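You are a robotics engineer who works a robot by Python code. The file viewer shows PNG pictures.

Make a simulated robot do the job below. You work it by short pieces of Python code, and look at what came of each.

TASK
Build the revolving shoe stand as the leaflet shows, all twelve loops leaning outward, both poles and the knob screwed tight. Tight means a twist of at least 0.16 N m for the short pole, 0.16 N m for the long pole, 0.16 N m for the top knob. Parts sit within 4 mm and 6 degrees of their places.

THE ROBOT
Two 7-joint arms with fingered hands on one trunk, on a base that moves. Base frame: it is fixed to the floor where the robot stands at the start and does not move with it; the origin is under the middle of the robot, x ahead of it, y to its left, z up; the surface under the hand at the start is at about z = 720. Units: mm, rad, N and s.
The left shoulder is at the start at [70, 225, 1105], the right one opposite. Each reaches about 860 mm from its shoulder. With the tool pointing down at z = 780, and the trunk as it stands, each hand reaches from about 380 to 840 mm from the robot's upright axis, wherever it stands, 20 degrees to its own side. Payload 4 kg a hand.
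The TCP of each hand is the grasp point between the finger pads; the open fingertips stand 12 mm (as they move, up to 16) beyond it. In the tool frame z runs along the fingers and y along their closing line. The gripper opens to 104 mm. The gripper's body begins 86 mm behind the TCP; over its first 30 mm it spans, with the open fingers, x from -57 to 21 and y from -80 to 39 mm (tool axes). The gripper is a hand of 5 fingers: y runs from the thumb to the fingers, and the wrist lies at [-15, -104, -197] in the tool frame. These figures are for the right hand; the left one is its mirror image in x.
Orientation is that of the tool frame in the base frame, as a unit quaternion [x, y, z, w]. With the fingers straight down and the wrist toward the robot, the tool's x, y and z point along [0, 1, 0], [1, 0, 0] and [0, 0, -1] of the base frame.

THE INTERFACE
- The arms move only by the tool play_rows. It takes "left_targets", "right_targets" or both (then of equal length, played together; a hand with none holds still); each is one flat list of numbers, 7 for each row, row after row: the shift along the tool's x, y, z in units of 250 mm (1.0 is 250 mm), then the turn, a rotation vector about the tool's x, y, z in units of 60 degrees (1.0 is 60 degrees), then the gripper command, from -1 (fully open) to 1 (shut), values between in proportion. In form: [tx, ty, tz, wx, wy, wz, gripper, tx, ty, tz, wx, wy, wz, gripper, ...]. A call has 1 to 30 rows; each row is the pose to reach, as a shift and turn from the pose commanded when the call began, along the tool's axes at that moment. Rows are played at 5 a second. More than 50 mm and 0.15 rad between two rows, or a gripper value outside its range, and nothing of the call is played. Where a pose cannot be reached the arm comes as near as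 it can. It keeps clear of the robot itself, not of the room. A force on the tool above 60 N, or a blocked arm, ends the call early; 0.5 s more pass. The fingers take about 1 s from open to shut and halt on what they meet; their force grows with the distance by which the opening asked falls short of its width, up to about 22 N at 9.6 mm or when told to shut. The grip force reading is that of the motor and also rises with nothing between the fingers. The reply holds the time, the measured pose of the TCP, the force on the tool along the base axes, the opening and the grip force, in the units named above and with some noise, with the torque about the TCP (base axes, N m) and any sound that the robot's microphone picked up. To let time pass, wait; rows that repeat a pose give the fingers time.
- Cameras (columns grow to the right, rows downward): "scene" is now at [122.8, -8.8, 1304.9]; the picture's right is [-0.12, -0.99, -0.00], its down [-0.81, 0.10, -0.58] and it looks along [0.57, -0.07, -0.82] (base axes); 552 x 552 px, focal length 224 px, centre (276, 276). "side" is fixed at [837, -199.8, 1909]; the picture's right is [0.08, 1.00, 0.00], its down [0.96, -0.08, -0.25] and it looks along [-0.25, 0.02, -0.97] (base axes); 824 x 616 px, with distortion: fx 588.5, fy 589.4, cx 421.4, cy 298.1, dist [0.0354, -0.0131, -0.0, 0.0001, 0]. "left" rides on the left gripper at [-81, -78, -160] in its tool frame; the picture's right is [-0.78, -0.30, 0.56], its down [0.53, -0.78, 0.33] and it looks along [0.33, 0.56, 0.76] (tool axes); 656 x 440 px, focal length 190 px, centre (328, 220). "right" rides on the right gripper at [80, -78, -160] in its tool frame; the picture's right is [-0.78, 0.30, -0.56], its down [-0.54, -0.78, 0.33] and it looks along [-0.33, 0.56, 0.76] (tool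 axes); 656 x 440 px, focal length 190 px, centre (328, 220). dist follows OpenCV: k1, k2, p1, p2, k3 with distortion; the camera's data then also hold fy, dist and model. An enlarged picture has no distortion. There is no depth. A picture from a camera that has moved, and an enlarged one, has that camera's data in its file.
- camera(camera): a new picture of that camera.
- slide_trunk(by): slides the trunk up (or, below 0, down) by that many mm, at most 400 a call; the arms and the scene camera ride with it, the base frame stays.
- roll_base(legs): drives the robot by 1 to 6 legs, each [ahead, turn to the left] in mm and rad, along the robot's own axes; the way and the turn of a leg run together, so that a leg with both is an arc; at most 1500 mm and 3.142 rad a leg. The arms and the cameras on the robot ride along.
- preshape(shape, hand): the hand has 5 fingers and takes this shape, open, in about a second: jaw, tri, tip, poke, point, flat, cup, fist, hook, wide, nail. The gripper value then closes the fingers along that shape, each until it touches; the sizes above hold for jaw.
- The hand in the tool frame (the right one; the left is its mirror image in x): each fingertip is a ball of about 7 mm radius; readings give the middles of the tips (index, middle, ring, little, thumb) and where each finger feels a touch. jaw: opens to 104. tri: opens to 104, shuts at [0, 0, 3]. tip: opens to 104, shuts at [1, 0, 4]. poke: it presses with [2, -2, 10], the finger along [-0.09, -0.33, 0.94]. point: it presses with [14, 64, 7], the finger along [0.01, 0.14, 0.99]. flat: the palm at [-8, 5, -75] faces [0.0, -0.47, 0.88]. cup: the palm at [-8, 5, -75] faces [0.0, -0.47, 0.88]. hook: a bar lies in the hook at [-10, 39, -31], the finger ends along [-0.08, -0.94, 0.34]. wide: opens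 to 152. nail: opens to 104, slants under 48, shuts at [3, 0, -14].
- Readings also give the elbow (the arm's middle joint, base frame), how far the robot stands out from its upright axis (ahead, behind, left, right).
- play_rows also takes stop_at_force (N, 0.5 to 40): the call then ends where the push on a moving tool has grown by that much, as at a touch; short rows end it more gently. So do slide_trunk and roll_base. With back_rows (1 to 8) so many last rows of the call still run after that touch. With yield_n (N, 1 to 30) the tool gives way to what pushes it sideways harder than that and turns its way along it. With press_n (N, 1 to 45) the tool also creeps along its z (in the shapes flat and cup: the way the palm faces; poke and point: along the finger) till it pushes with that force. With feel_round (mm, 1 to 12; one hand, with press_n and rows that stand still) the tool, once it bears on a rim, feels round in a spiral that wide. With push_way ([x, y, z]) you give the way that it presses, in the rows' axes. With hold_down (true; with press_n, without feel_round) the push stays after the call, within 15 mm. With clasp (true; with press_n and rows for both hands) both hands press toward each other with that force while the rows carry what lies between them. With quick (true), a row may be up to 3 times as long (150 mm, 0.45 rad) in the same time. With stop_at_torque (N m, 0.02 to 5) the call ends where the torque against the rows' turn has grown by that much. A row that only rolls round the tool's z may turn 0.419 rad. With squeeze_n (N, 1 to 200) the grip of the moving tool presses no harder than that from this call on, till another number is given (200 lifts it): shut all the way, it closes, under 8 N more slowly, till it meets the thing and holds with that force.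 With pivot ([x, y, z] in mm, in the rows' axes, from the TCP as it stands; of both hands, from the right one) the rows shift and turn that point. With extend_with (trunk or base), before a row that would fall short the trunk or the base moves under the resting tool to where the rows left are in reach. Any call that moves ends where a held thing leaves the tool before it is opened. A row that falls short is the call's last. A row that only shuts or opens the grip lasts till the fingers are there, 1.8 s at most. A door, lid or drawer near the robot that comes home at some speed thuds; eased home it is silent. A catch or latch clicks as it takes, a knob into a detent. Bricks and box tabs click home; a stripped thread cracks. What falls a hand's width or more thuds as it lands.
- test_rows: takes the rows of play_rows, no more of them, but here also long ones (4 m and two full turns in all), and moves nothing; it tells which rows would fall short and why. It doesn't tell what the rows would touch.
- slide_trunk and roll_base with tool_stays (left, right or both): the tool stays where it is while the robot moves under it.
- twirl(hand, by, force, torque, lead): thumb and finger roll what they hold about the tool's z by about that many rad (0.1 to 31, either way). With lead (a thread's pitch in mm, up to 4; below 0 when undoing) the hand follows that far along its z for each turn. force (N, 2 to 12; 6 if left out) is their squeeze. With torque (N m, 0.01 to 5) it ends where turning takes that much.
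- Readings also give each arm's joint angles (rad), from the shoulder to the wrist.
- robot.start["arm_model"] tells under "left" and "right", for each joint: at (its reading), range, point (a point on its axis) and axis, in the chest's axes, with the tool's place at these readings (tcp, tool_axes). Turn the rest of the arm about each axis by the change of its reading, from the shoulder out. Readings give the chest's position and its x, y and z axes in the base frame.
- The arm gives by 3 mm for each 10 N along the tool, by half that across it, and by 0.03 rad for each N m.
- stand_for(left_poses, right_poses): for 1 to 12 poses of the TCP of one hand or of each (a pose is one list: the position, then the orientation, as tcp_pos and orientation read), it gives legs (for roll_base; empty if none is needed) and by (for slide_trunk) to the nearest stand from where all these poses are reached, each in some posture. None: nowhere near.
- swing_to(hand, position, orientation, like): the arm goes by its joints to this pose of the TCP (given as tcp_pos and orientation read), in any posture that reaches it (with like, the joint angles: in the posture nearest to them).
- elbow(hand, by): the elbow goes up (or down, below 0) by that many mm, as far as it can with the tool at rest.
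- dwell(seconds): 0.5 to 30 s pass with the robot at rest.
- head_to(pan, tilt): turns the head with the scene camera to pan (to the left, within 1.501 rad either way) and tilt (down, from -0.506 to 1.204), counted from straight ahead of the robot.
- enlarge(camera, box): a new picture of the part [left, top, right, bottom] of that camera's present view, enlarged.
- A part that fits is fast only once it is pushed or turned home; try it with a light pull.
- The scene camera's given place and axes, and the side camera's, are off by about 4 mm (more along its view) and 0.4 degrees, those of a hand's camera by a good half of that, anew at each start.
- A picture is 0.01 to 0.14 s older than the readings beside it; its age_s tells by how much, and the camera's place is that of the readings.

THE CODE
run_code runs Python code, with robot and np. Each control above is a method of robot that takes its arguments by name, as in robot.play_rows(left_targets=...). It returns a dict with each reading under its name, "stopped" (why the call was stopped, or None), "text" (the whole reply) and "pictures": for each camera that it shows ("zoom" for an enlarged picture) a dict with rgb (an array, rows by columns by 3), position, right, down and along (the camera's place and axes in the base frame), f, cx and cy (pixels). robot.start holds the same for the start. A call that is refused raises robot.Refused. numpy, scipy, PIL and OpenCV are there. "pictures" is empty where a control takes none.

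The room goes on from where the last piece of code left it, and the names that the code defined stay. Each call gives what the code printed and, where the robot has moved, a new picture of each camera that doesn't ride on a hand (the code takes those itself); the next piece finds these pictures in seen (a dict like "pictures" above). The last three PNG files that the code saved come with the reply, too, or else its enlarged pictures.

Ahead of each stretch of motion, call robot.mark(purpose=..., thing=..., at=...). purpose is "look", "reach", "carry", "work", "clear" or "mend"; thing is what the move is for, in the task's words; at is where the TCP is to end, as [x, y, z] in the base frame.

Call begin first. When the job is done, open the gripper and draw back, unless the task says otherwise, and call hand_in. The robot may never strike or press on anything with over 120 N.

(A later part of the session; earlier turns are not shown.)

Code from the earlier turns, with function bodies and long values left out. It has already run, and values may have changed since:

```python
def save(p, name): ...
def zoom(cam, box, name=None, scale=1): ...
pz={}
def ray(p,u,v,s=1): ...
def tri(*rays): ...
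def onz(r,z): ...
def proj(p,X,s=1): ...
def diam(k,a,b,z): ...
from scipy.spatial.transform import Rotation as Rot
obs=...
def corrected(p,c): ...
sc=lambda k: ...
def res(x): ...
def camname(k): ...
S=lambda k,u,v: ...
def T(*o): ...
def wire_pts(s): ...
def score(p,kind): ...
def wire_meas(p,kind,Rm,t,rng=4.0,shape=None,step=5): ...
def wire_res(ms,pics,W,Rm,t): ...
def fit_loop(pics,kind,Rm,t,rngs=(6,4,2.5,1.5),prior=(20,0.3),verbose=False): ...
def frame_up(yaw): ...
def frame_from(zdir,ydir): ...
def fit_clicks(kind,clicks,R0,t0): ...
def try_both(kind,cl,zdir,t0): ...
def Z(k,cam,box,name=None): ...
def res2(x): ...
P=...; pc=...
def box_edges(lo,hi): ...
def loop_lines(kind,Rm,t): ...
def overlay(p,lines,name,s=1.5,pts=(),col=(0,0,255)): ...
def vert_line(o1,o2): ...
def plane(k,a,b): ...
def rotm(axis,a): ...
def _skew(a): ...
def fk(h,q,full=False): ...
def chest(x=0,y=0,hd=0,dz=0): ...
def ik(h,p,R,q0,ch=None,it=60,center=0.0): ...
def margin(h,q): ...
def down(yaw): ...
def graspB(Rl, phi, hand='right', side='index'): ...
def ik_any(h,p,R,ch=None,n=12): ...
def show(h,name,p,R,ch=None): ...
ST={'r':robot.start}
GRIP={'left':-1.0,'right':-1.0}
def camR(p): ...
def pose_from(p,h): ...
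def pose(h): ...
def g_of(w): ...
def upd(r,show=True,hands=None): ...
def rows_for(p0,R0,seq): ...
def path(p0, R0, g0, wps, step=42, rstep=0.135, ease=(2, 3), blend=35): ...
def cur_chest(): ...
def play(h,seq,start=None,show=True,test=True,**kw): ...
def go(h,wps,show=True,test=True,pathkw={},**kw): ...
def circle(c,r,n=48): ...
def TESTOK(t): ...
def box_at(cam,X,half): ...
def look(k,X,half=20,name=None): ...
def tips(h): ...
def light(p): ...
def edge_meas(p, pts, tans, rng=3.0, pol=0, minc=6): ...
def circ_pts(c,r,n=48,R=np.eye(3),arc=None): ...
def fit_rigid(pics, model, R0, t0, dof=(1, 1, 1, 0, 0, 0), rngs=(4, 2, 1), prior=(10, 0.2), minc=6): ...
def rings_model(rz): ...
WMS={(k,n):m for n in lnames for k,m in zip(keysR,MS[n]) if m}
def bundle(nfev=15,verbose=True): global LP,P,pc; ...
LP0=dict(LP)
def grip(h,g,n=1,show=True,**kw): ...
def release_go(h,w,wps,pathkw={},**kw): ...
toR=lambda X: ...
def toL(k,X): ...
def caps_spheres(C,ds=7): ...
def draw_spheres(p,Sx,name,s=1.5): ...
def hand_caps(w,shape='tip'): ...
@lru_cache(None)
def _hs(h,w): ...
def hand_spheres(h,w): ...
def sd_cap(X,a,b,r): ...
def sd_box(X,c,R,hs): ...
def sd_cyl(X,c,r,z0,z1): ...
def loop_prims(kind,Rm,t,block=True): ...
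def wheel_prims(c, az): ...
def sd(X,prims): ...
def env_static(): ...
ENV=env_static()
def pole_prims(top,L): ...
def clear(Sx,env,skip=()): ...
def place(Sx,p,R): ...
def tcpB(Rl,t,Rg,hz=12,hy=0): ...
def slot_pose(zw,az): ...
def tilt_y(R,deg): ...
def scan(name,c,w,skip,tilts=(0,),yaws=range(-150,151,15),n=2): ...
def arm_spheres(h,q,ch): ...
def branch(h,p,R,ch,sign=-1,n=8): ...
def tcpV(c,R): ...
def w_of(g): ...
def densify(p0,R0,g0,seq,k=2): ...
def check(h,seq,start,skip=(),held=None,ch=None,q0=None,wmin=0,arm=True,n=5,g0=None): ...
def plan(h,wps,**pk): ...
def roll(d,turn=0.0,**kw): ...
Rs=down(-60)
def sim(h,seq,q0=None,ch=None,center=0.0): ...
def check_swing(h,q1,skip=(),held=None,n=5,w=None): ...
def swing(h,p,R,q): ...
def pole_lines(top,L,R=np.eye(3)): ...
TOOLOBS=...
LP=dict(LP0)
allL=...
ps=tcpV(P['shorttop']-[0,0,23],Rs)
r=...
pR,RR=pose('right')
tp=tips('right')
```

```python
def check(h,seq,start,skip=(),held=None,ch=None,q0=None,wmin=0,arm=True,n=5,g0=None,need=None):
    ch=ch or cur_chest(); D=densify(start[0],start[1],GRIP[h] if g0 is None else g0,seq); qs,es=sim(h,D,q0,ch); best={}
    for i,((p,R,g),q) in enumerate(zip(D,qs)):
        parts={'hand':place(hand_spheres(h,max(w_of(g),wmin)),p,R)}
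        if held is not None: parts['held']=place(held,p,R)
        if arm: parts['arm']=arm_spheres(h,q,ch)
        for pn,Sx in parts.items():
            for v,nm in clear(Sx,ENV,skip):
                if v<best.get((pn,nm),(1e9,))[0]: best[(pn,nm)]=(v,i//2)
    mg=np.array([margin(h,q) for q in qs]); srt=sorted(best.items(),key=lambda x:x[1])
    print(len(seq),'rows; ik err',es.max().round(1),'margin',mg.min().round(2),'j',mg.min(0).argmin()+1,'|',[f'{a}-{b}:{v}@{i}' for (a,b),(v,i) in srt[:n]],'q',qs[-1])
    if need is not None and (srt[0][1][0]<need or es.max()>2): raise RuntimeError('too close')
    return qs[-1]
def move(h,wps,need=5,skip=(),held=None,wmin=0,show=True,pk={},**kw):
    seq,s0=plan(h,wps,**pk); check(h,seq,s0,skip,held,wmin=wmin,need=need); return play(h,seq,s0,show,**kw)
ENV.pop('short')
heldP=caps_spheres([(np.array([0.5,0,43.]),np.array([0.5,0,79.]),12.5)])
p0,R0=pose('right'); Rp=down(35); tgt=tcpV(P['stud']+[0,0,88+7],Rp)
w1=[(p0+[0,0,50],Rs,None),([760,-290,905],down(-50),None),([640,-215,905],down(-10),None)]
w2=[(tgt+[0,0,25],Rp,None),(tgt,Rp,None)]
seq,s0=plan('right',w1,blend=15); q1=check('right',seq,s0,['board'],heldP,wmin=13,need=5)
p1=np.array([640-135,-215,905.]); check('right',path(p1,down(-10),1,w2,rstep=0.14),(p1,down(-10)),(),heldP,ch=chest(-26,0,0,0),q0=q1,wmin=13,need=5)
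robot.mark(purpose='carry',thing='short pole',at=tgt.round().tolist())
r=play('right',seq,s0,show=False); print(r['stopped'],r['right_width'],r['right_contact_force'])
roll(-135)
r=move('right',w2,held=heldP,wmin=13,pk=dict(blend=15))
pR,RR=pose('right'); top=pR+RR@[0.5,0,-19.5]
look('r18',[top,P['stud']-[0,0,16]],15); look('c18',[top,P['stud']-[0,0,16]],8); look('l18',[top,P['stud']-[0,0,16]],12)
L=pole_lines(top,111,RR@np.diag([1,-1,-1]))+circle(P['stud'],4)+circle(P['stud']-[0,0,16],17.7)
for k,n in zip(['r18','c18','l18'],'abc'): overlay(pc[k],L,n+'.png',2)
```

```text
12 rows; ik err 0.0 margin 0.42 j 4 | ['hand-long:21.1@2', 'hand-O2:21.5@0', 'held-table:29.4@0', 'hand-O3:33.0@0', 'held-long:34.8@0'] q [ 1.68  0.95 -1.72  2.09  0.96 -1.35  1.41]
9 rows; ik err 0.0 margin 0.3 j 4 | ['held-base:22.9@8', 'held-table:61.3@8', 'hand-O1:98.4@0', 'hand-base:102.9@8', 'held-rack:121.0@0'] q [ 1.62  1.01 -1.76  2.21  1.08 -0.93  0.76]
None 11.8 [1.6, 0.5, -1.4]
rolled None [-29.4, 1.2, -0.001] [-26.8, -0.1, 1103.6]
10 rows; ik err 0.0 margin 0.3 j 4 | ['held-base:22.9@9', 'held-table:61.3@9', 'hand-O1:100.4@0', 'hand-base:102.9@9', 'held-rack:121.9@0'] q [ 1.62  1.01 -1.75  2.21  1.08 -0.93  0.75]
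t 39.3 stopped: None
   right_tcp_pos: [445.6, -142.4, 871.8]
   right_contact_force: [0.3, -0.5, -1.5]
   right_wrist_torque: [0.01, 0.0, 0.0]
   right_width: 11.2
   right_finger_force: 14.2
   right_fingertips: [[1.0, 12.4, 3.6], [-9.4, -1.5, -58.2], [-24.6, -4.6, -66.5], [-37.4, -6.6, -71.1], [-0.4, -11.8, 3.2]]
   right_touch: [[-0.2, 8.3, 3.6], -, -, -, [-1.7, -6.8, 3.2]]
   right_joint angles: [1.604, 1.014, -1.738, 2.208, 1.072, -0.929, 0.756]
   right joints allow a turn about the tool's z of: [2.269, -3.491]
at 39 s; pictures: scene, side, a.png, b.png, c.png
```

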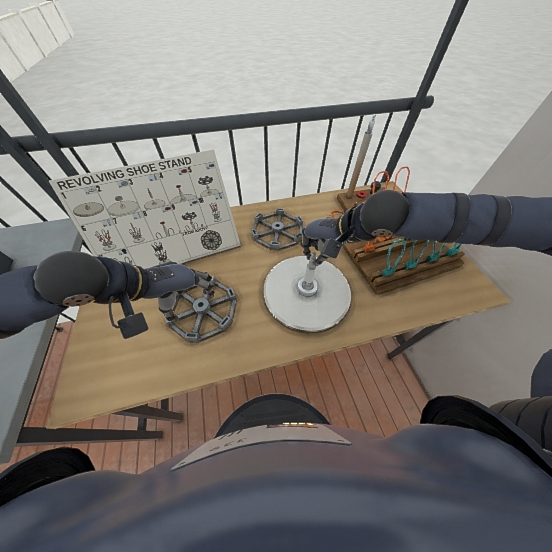

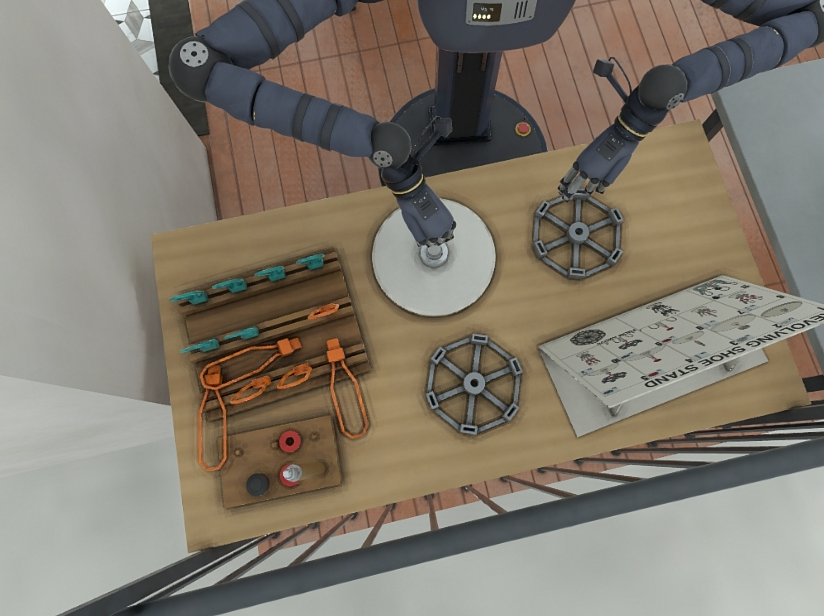

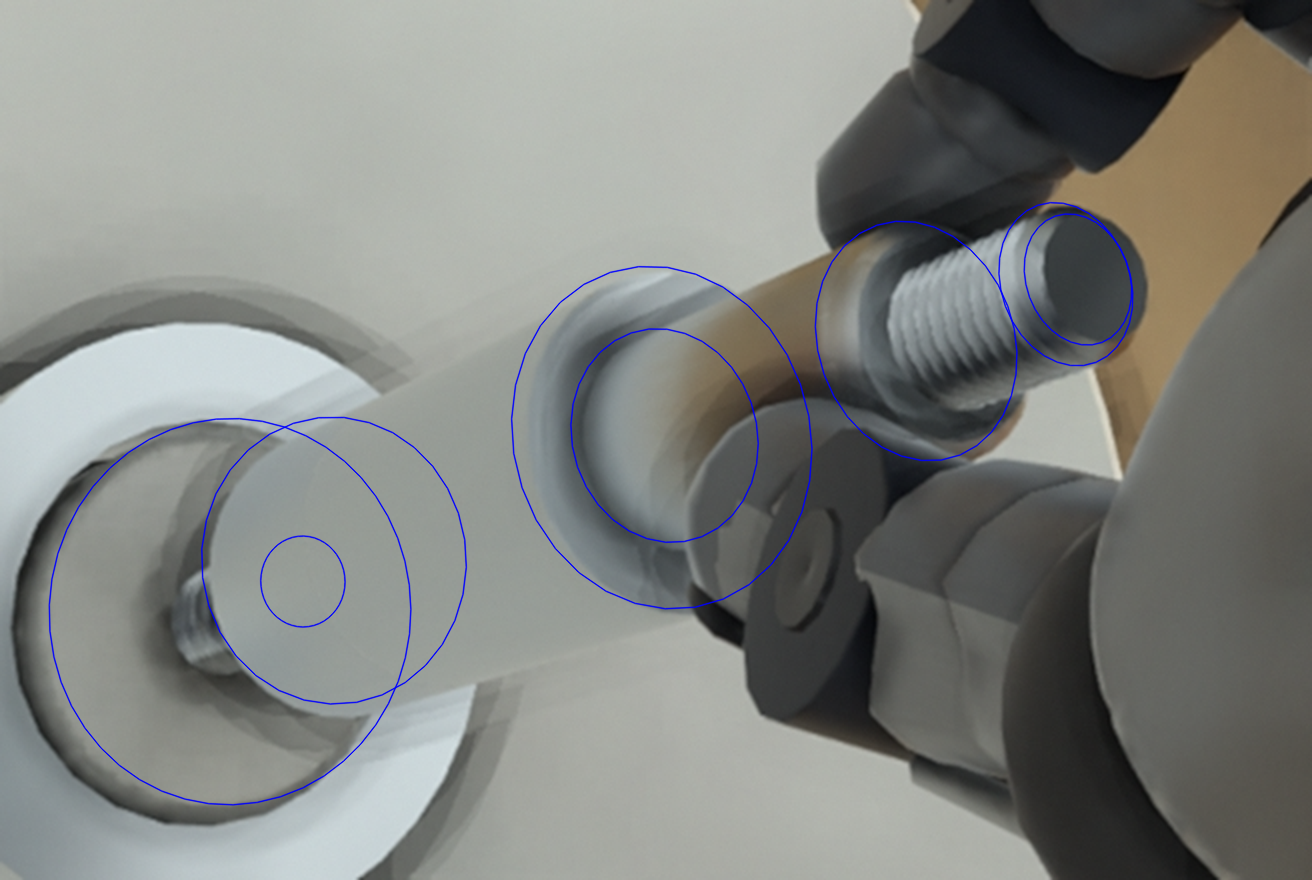

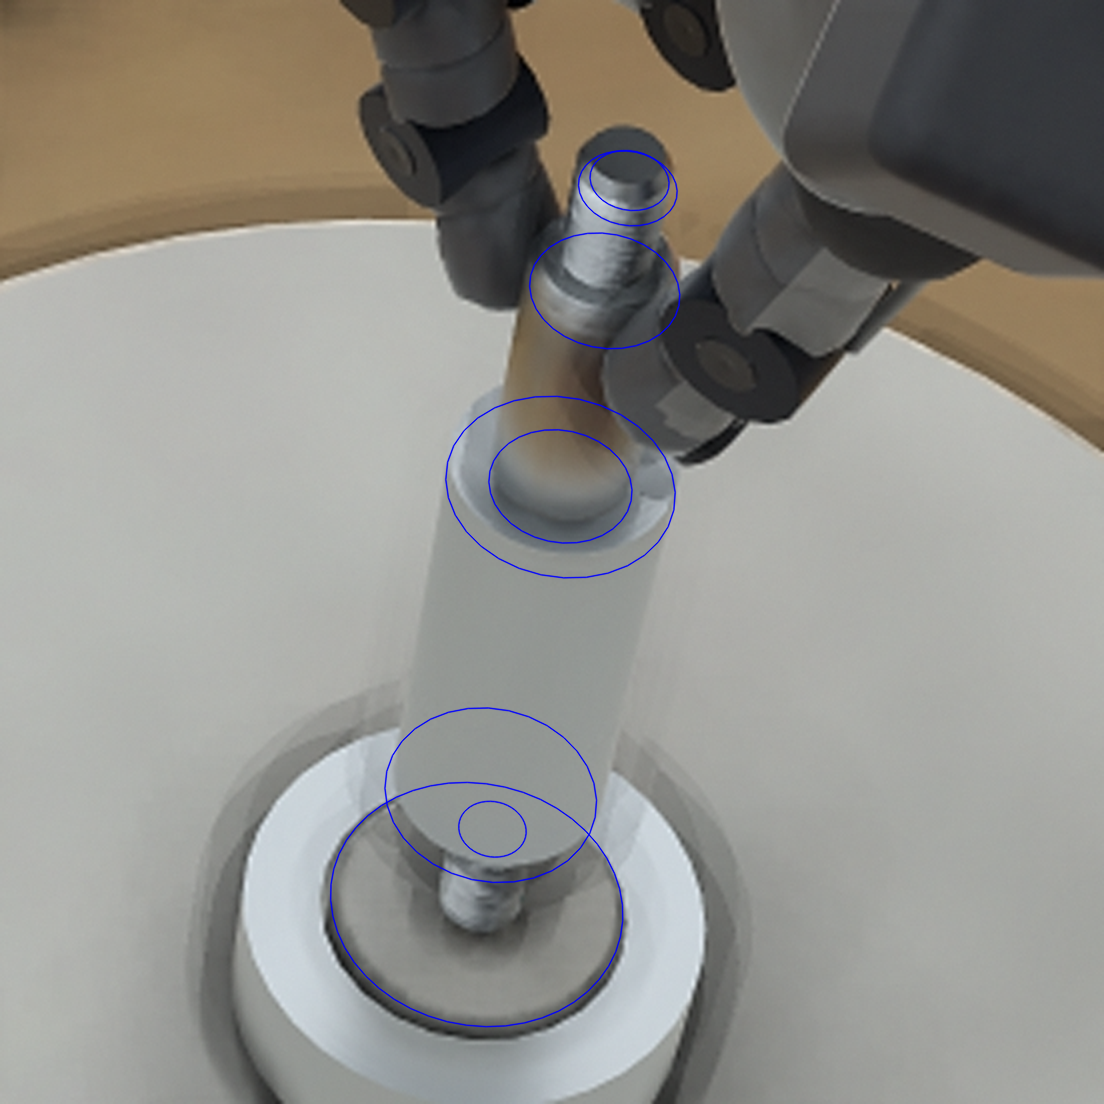

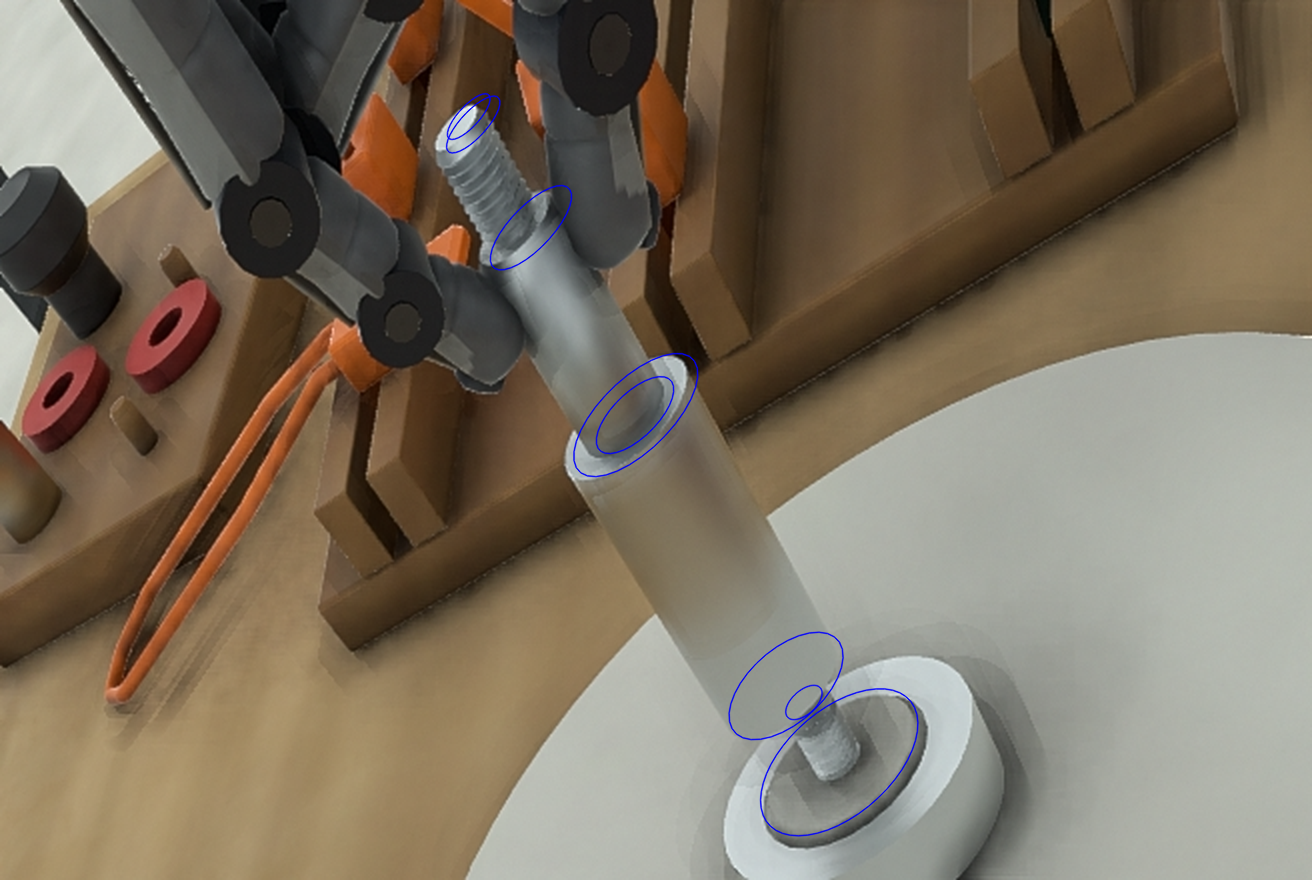

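```python
rc=P['stud']-[0,0,18]
look('r19',[rc],45); look('c19',[rc],14); look('l19',[rc],22); look('s19',[rc],30)
obs['ring2']=[]; ring_o=rings_model([(27.9,0)])
for k in ['r19','c19','l19','s19']:
    R_,t_,info=fit_rigid([pc[k]],ring_o,np.eye(3),rc,dof=(1,1,0,0,0,0),rngs=(3.5,2,1)); uv=proj(pc[k],t_,sc(k)); print(k,t_,uv,info); obs['ring2'].append((k,*uv))
    if k!='s19': overlay(pc[k],circle(t_,27.9)+circle(t_,18.4),{'r':'a','c':'b','l':'c'}[k[0]]+'.png',2)
P['ring2']=rc.copy(); obs['ptop18']=[('r18',1088,278),('c18',625,156),('l18',461,121)]; P['ptop18']=top.copy()
def rebundle(**kw):
    global LP
    ex={n:P.pop(n) for n in list(P) if n not in obs}; bundle(**kw); P.update(ex); P['washer2']=onz(S('s4',727,585),P['washer1'][2])
rebundle(); LP=dict(LP0)
for n in ['ring2','ptop18','stud']: print(n,P[n],[(k,(proj(pc[k],P[n],sc(k))-[u,v]).round(1).tolist()) for k,u,v in obs[n]])
print(RR.T@(P['ptop18']-pR))
```

```text
r19 [ 440.83 -142.76  756.26] [639.71 444.14] {'n': [37], 'inl': 0.92, 'med': 0.17}
c19 [ 443.09 -142.98  756.26] [543.47 549.88] {'n': [37], 'inl': 0.97, 'med': 0.1}
l19 [ 442.23 -142.24  756.26] [659.11 438.72] {'n': [39], 'inl': 1.0, 'med': 0.03}
s19 [ 442.39 -142.71  756.26] [621.46 451.79] {'n': [34], 'inl': 0.79, 'med': 0.07}
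rms 0.45849831804446783
side [-0.17  3.61 -5.52] [ 0.03 -0.15 -0.07]
scene [ 0.9  -0.96  0.71] [ 0.11  0.07 -0.21]
left [ 0.24 -0.03  0.28] [-0.22  0.16  0.12]
right [-1.37  1.85 -1.14] [-0.2   0.07  0.29]
ring [360.69 370.06 735.86] [-0.1  -0.33 -0.76]
stud [ 442.85 -143.41  773.77] [-0.05 -0.35 -0.49]
Bhub [419.1  165.68 744.92] [-0.1  -0.38 -0.54]
Ahub [717.65 -87.44 744.59] [-0.   -0.48 -0.39]
shorttop [ 794.71 -404.25  853.31] [-0.15 -0.49  0.17]
knobtop [ 871.8  -506.64  790.05] [-0.06 -0.42  0.09]
sd stud [0.41 0.28 0.9 ]
ring2 [ 442.33 -143.27  755.7 ] [('r19', [4.4, -1.0]), ('c19', [-1.1, 7.9]), ('l19', [-0.0, -1.2]), ('s19', [-0.6, 0.5])]
ptop18 [ 445.47 -143.49  890.65] [('r18', [0.3, -0.6]), ('c18', [1.3, 10.7]), ('l18', [-1.4, 0.1])]
stud [ 442.85 -143.41  773.77] [('s1', [1.3, 1.8]), ('c1', [-1.5, 1.6]), ('l1', [-0.5, 2.5]), ('r1', [-1.2, 1.1]), ('l12', [-0.2, -1.6])]
[ -0.62   1.   -19.52]
at 39 s; pictures: a.png, b.png, c.png
```

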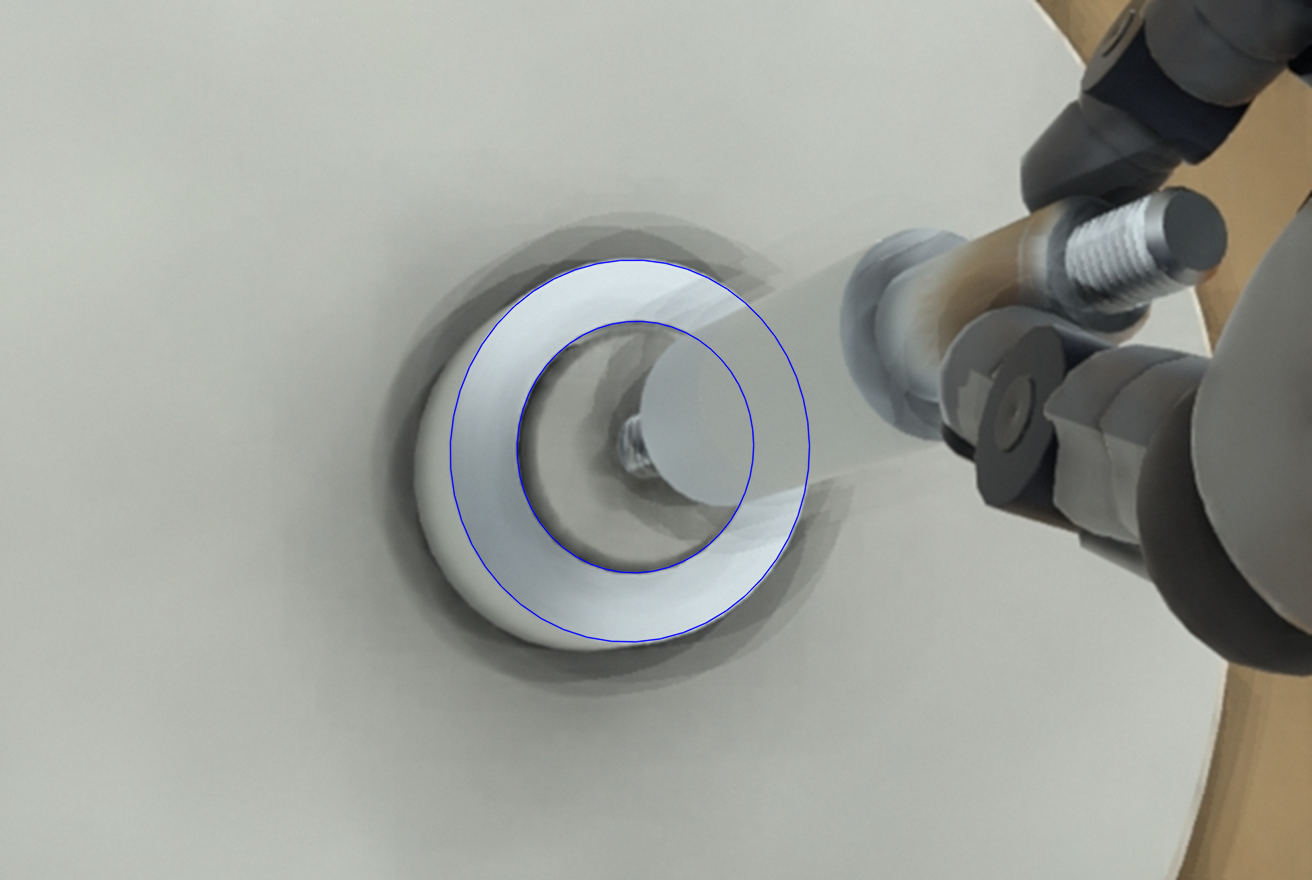

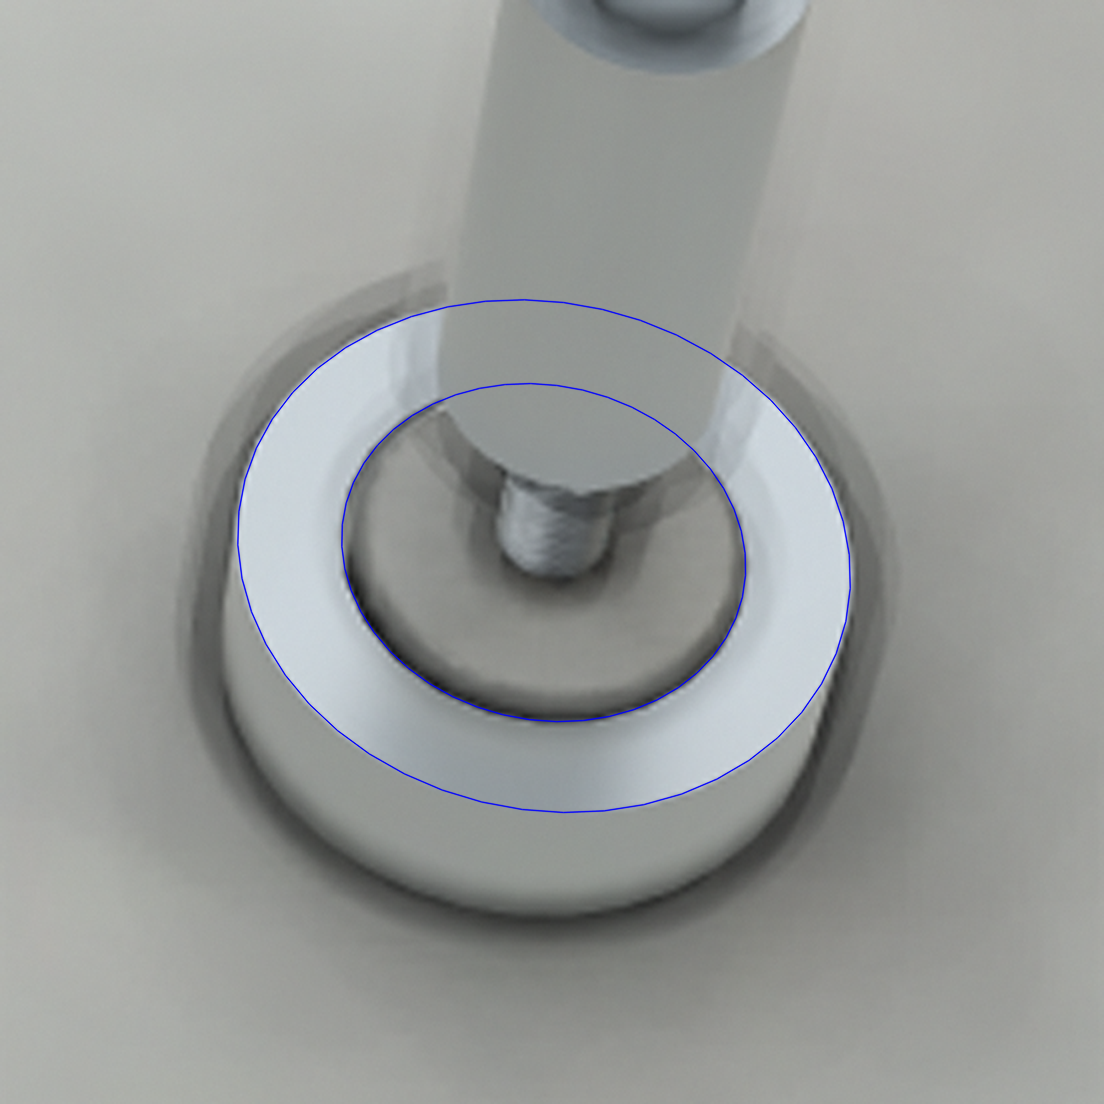

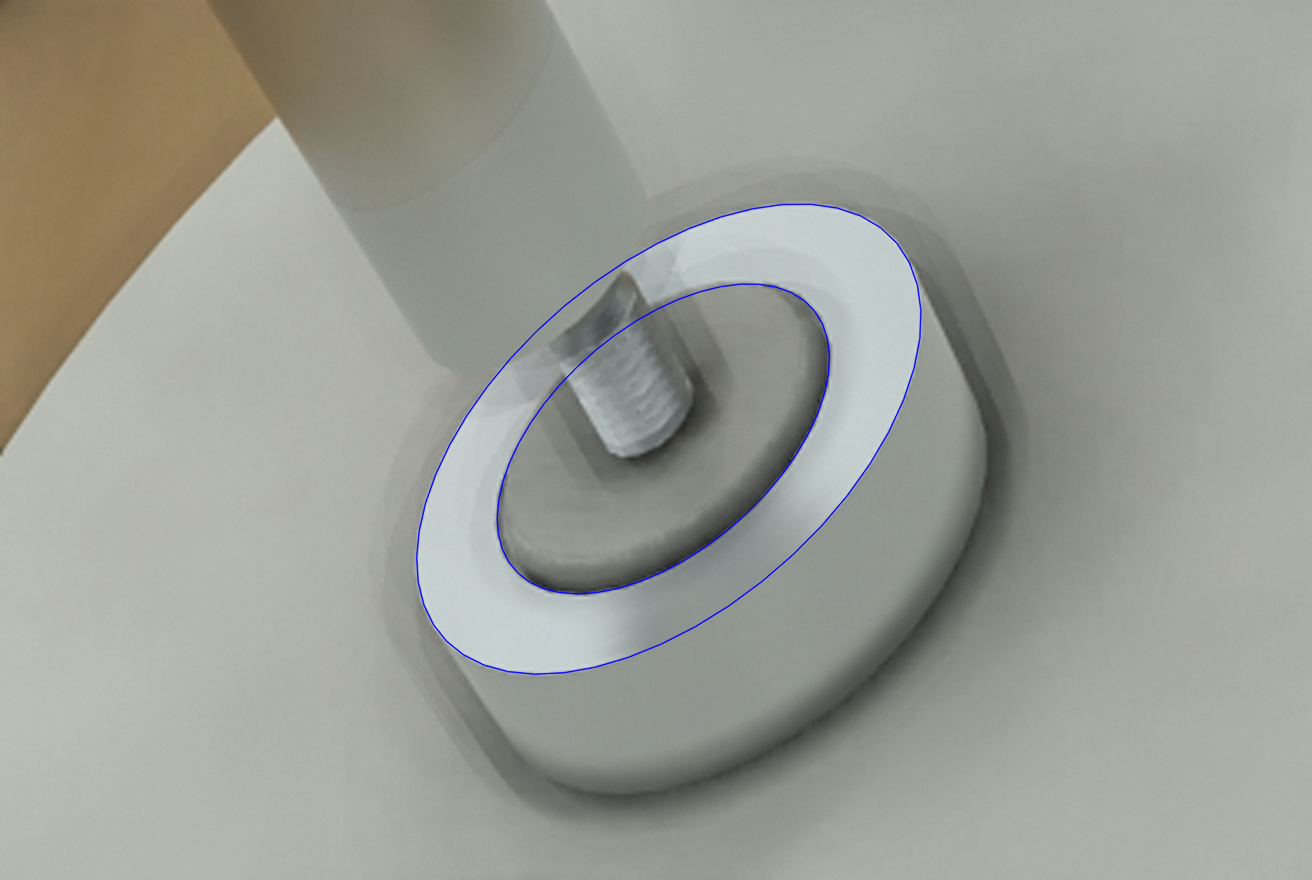

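```python
def shift_cam(p,X,uv):
    q=dict(p); o,d=ray(p,*uv); v=X-o; q['position']=p['position']+(v-d*(v@d)); return q
def cyl_model(sils=(),rims=(),full=()):
    # sils: (r,z0,z1); rims: (r,z) near half; full: (r,z) whole circle
    def m(p,R,t):
        c=R.T@(p['position']-t); D=np.hypot(c[0],c[1]); a0=np.arctan2(c[1],c[0]); A=[];B=[]
        for r,z0,z1 in sils:
            for s in(1,-1):
                a=a0+s*np.arccos(min(1,r/D)); zz=np.linspace(z0,z1,max(3,min(25,int(abs(z1-z0)/2.5)))); A.append(np.stack([r*np.cos(a)+0*zz,r*np.sin(a)+0*zz,zz],1)); B.append(np.tile([0,0,1.],(len(zz),1)))
        for r,z in rims:
            h=np.arccos(min(1,r/D))*0.92; x,y=circ_pts(np.array([0,0,z]),r,20,arc=(a0-h,a0+h)); A.append(x);B.append(y)
        for r,z in full:
            x,y=circ_pts(np.array([0,0,z]),r,28); A.append(x);B.append(y)
        return np.concatenate(A),np.concatenate(B)
    return m
def fixed(k,kref,name):
    uv=[o for o in obs[name] if o[0]==kref][0][1:]; q=shift_cam(pc[kref],P[name],np.array(uv)/sc(kref)); p=dict(pc[k]); p['position']=q['position']; return p
F=[fixed(a,b,'ring2') for a,b in(('r18','r19'),('c18','c19'),('l18','l19'),('r19','r19'),('c19','c19'),('l19','l19'))]
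def pole_model(L): return cyl_model(sils=[(12,-L+3,-54),(7.5,-48,-32)],rims=[(12,-L),(12,-51)],full=[(3.9,0)])
Rp_,tp_,info=fit_rigid(F,pole_model(111),np.eye(3),P['ptop18'],dof=(1,1,1,1,1,0),rngs=(2.5,1.5,0.8),minc=3); bot=tp_+Rp_@[0,0,-111]; print(tp_,Rp_[:,2],bot,info)
Rs_,ts_,info=fit_rigid(F[3:],cyl_model(sils=[(4.8,-14,-7)],rims=[(4.8,-16)]),np.eye(3),P['stud'],dof=(1,1,1,0,0,0),rngs=(1.5,0.8),prior=(1,0.1)); print('stud',ts_,info)
def pole_lines(top,L,R=np.eye(3)):
    out=[]
    for r,z in((3.9,0),(7.5,-17.5),(12,-51),(12,-L)):
        X,_=circ_pts(top+R@[0,0,z],r,32,R); out+=[(X[i],X[(i+1)%32]) for i in range(32)]
    return out
L=pole_lines(tp_,111,Rp_)+circle(ts_-[0,0,16],4.8)
for p,n in zip(F[:3],'abc'): overlay(p,L,n+'.png',2)
```

```text
[ 446.91 -143.91  890.05] [ 0.02 -0.    1.  ] [ 445.22 -143.86  779.06] {'n': [111, 114, 117, 114, 68, 37], 'inl': 0.74, 'med': 0.24}
stud [ 442.48 -143.83  774.23] {'n': [21, 26, 25], 'inl': 0.92, 'med': 0.05}
at 39 s; pictures: a.png, b.png, c.png
```

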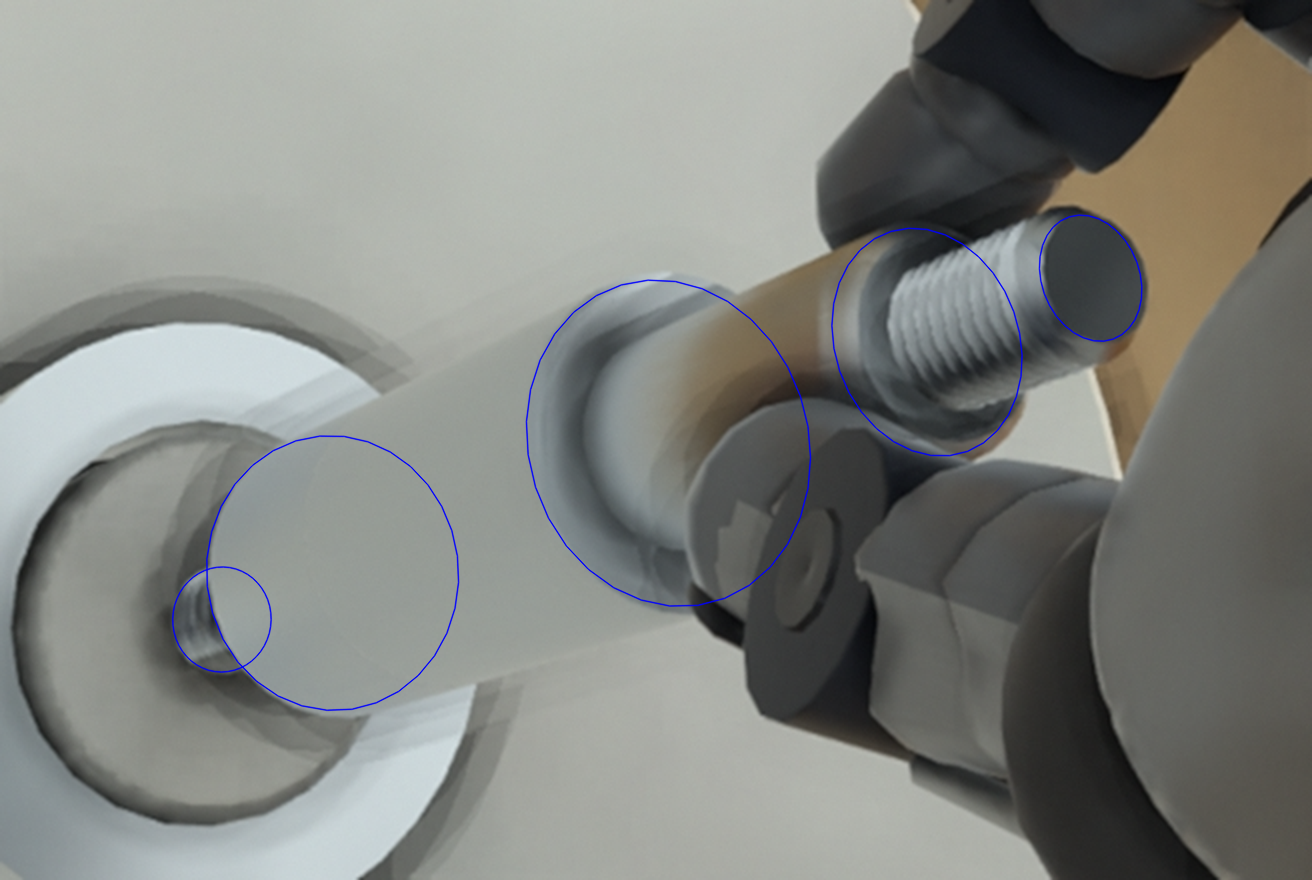

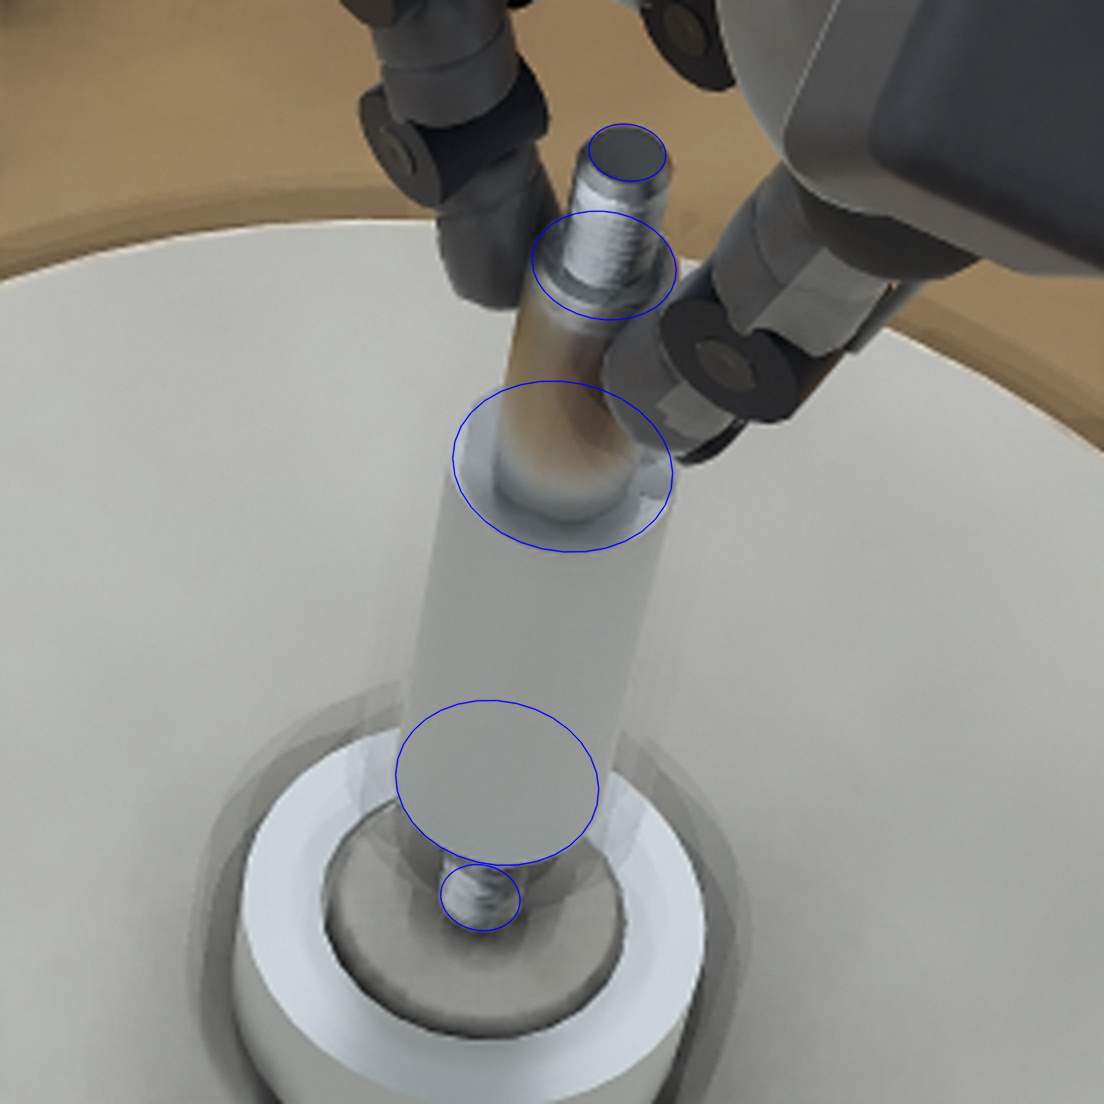

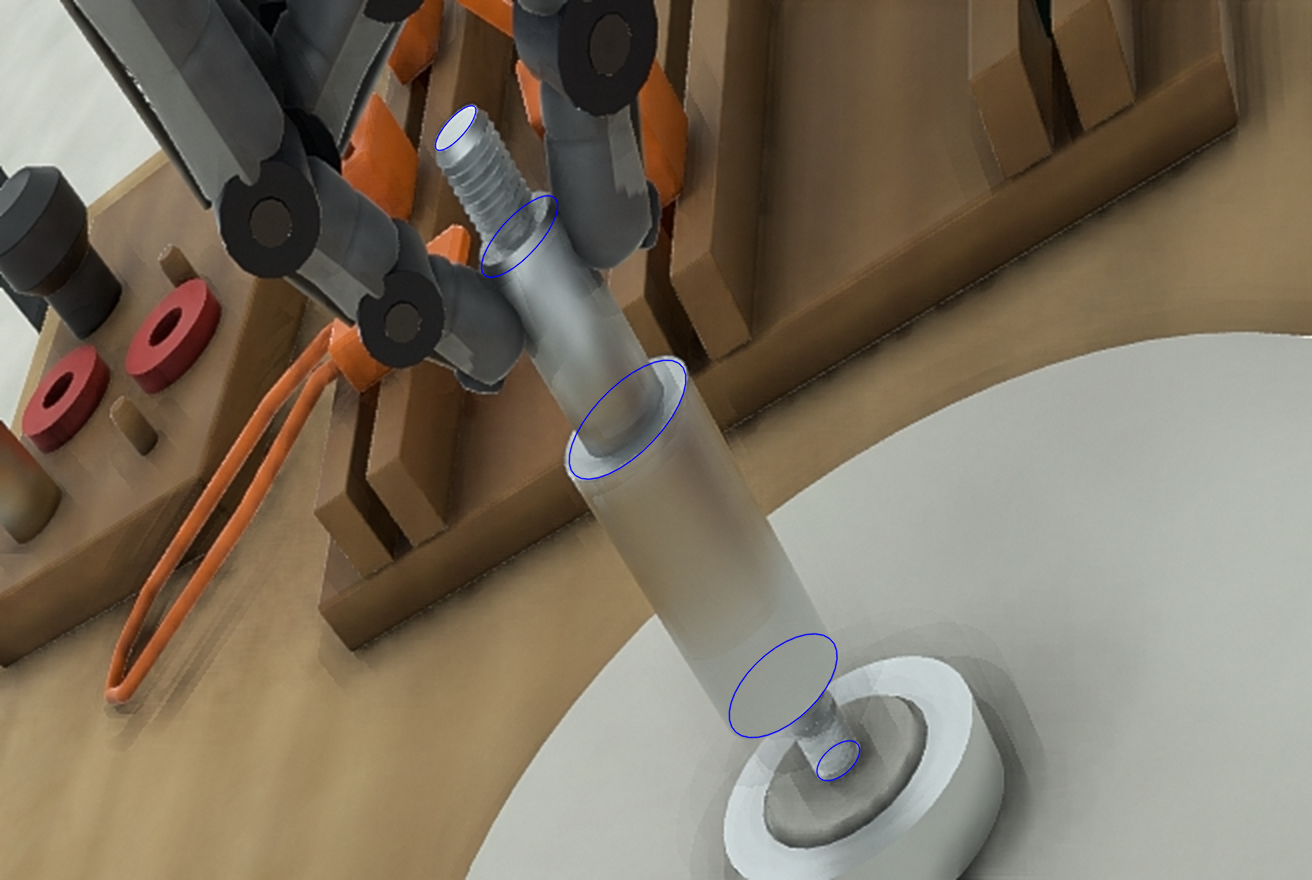

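```python
def pole_model(L): return cyl_model(sils=[(12.4,-L+3,-54),(7.6,-48,-32)],rims=[(12.4,-L),(12.4,-51)],full=[(3.9,0)])
Rp_,tp_,info=fit_rigid(F,pole_model(110.5),Rp_,tp_,dof=(1,1,1,1,1,0),rngs=(1.5,0.8,0.8),minc=3); bot=tp_+Rp_@[0,0,-110.5]; print(tp_,Rp_[:,2].round(4).tolist(),bot,info)
AX=np.array([ts_[0],ts_[1],0]); C0=AX.copy()
def upright(axis):
    v=np.cross(axis,[0,0,1]); return Rot.from_rotvec(v/max(np.linalg.norm(v),1e-9)*np.arcsin(np.linalg.norm(v))).as_matrix()
p0,R0=pose('right'); dR=upright(Rp_[:,2]); pA=np.array([AX[0],AX[1],bot[2]])+dR@(p0-bot); RA=dR@R0; print(pA-p0,RA[:,2].round(4).tolist())
seq=[(pA+[0,0,z],RA,1) for z in (-0.5,-1.5,-3,-6,-9,-12,-15,-18,-21)]
r=play('right',seq,(p0,R0),stop_at_force=3)
p1,R1=pose('right'); print(p1-pA,'foot',bot[2]+p1[2]-pA[2],'stud top',ts_[2])
look('l20',[tp_,ts_-[0,0,16]],12,'a.png'); look('r20',[tp_,ts_-[0,0,16]],15,'b.png');
```

```text
[ 447.56 -144.16  889.6 ] [0.0169, -0.0001, 0.9999] [ 445.69 -144.15  779.12] {'n': [107, 112, 116, 111, 65, 36], 'inl': 0.87, 'med': 0.1}
[-4.76  0.33 -0.04] [0.02, 0.0058, -0.9998]
t 41.5 stopped: stopped in row 9 (right hand): the force on the tool changed by as much as was asked; the commanded pose now lies on the row's line, as far along as the tool got
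   right_tcp_pos: [439.7, -142.3, 858.1]
   right_contact_force: [1.3, -0.2, -1.6]
   right_wrist_torque: [0.05, -0.01, -0.02]
   right_width: 10.9
   right_finger_force: 13.5
   right_fingertips: [[1.0, 12.3, 4.0], [-9.4, -1.5, -58.2], [-24.6, -4.6, -66.5], [-37.4, -6.6, -71.1], [-0.4, -11.8, 3.2]]
   right_touch: [[0.0, 8.9, 4.2], -, -, -, [-0.9, -6.9, 2.4]]
   right_joint angles: [1.56, 1.021, -1.747, 2.225, 0.99, -0.915, 0.792]
   right joints allow a turn about the tool's z of: [2.094, -3.665]
   stopped in row 9 (right hand): the force on the tool changed by as much as was asked; the commanded pose now lies on the row's line, as far along as the tool got
[  1.58   0.3  -14.72] foot 764.4003351515953 stud top 774.2271827821484
at 42 s; pictures: scene, side, a.png, b.png
```

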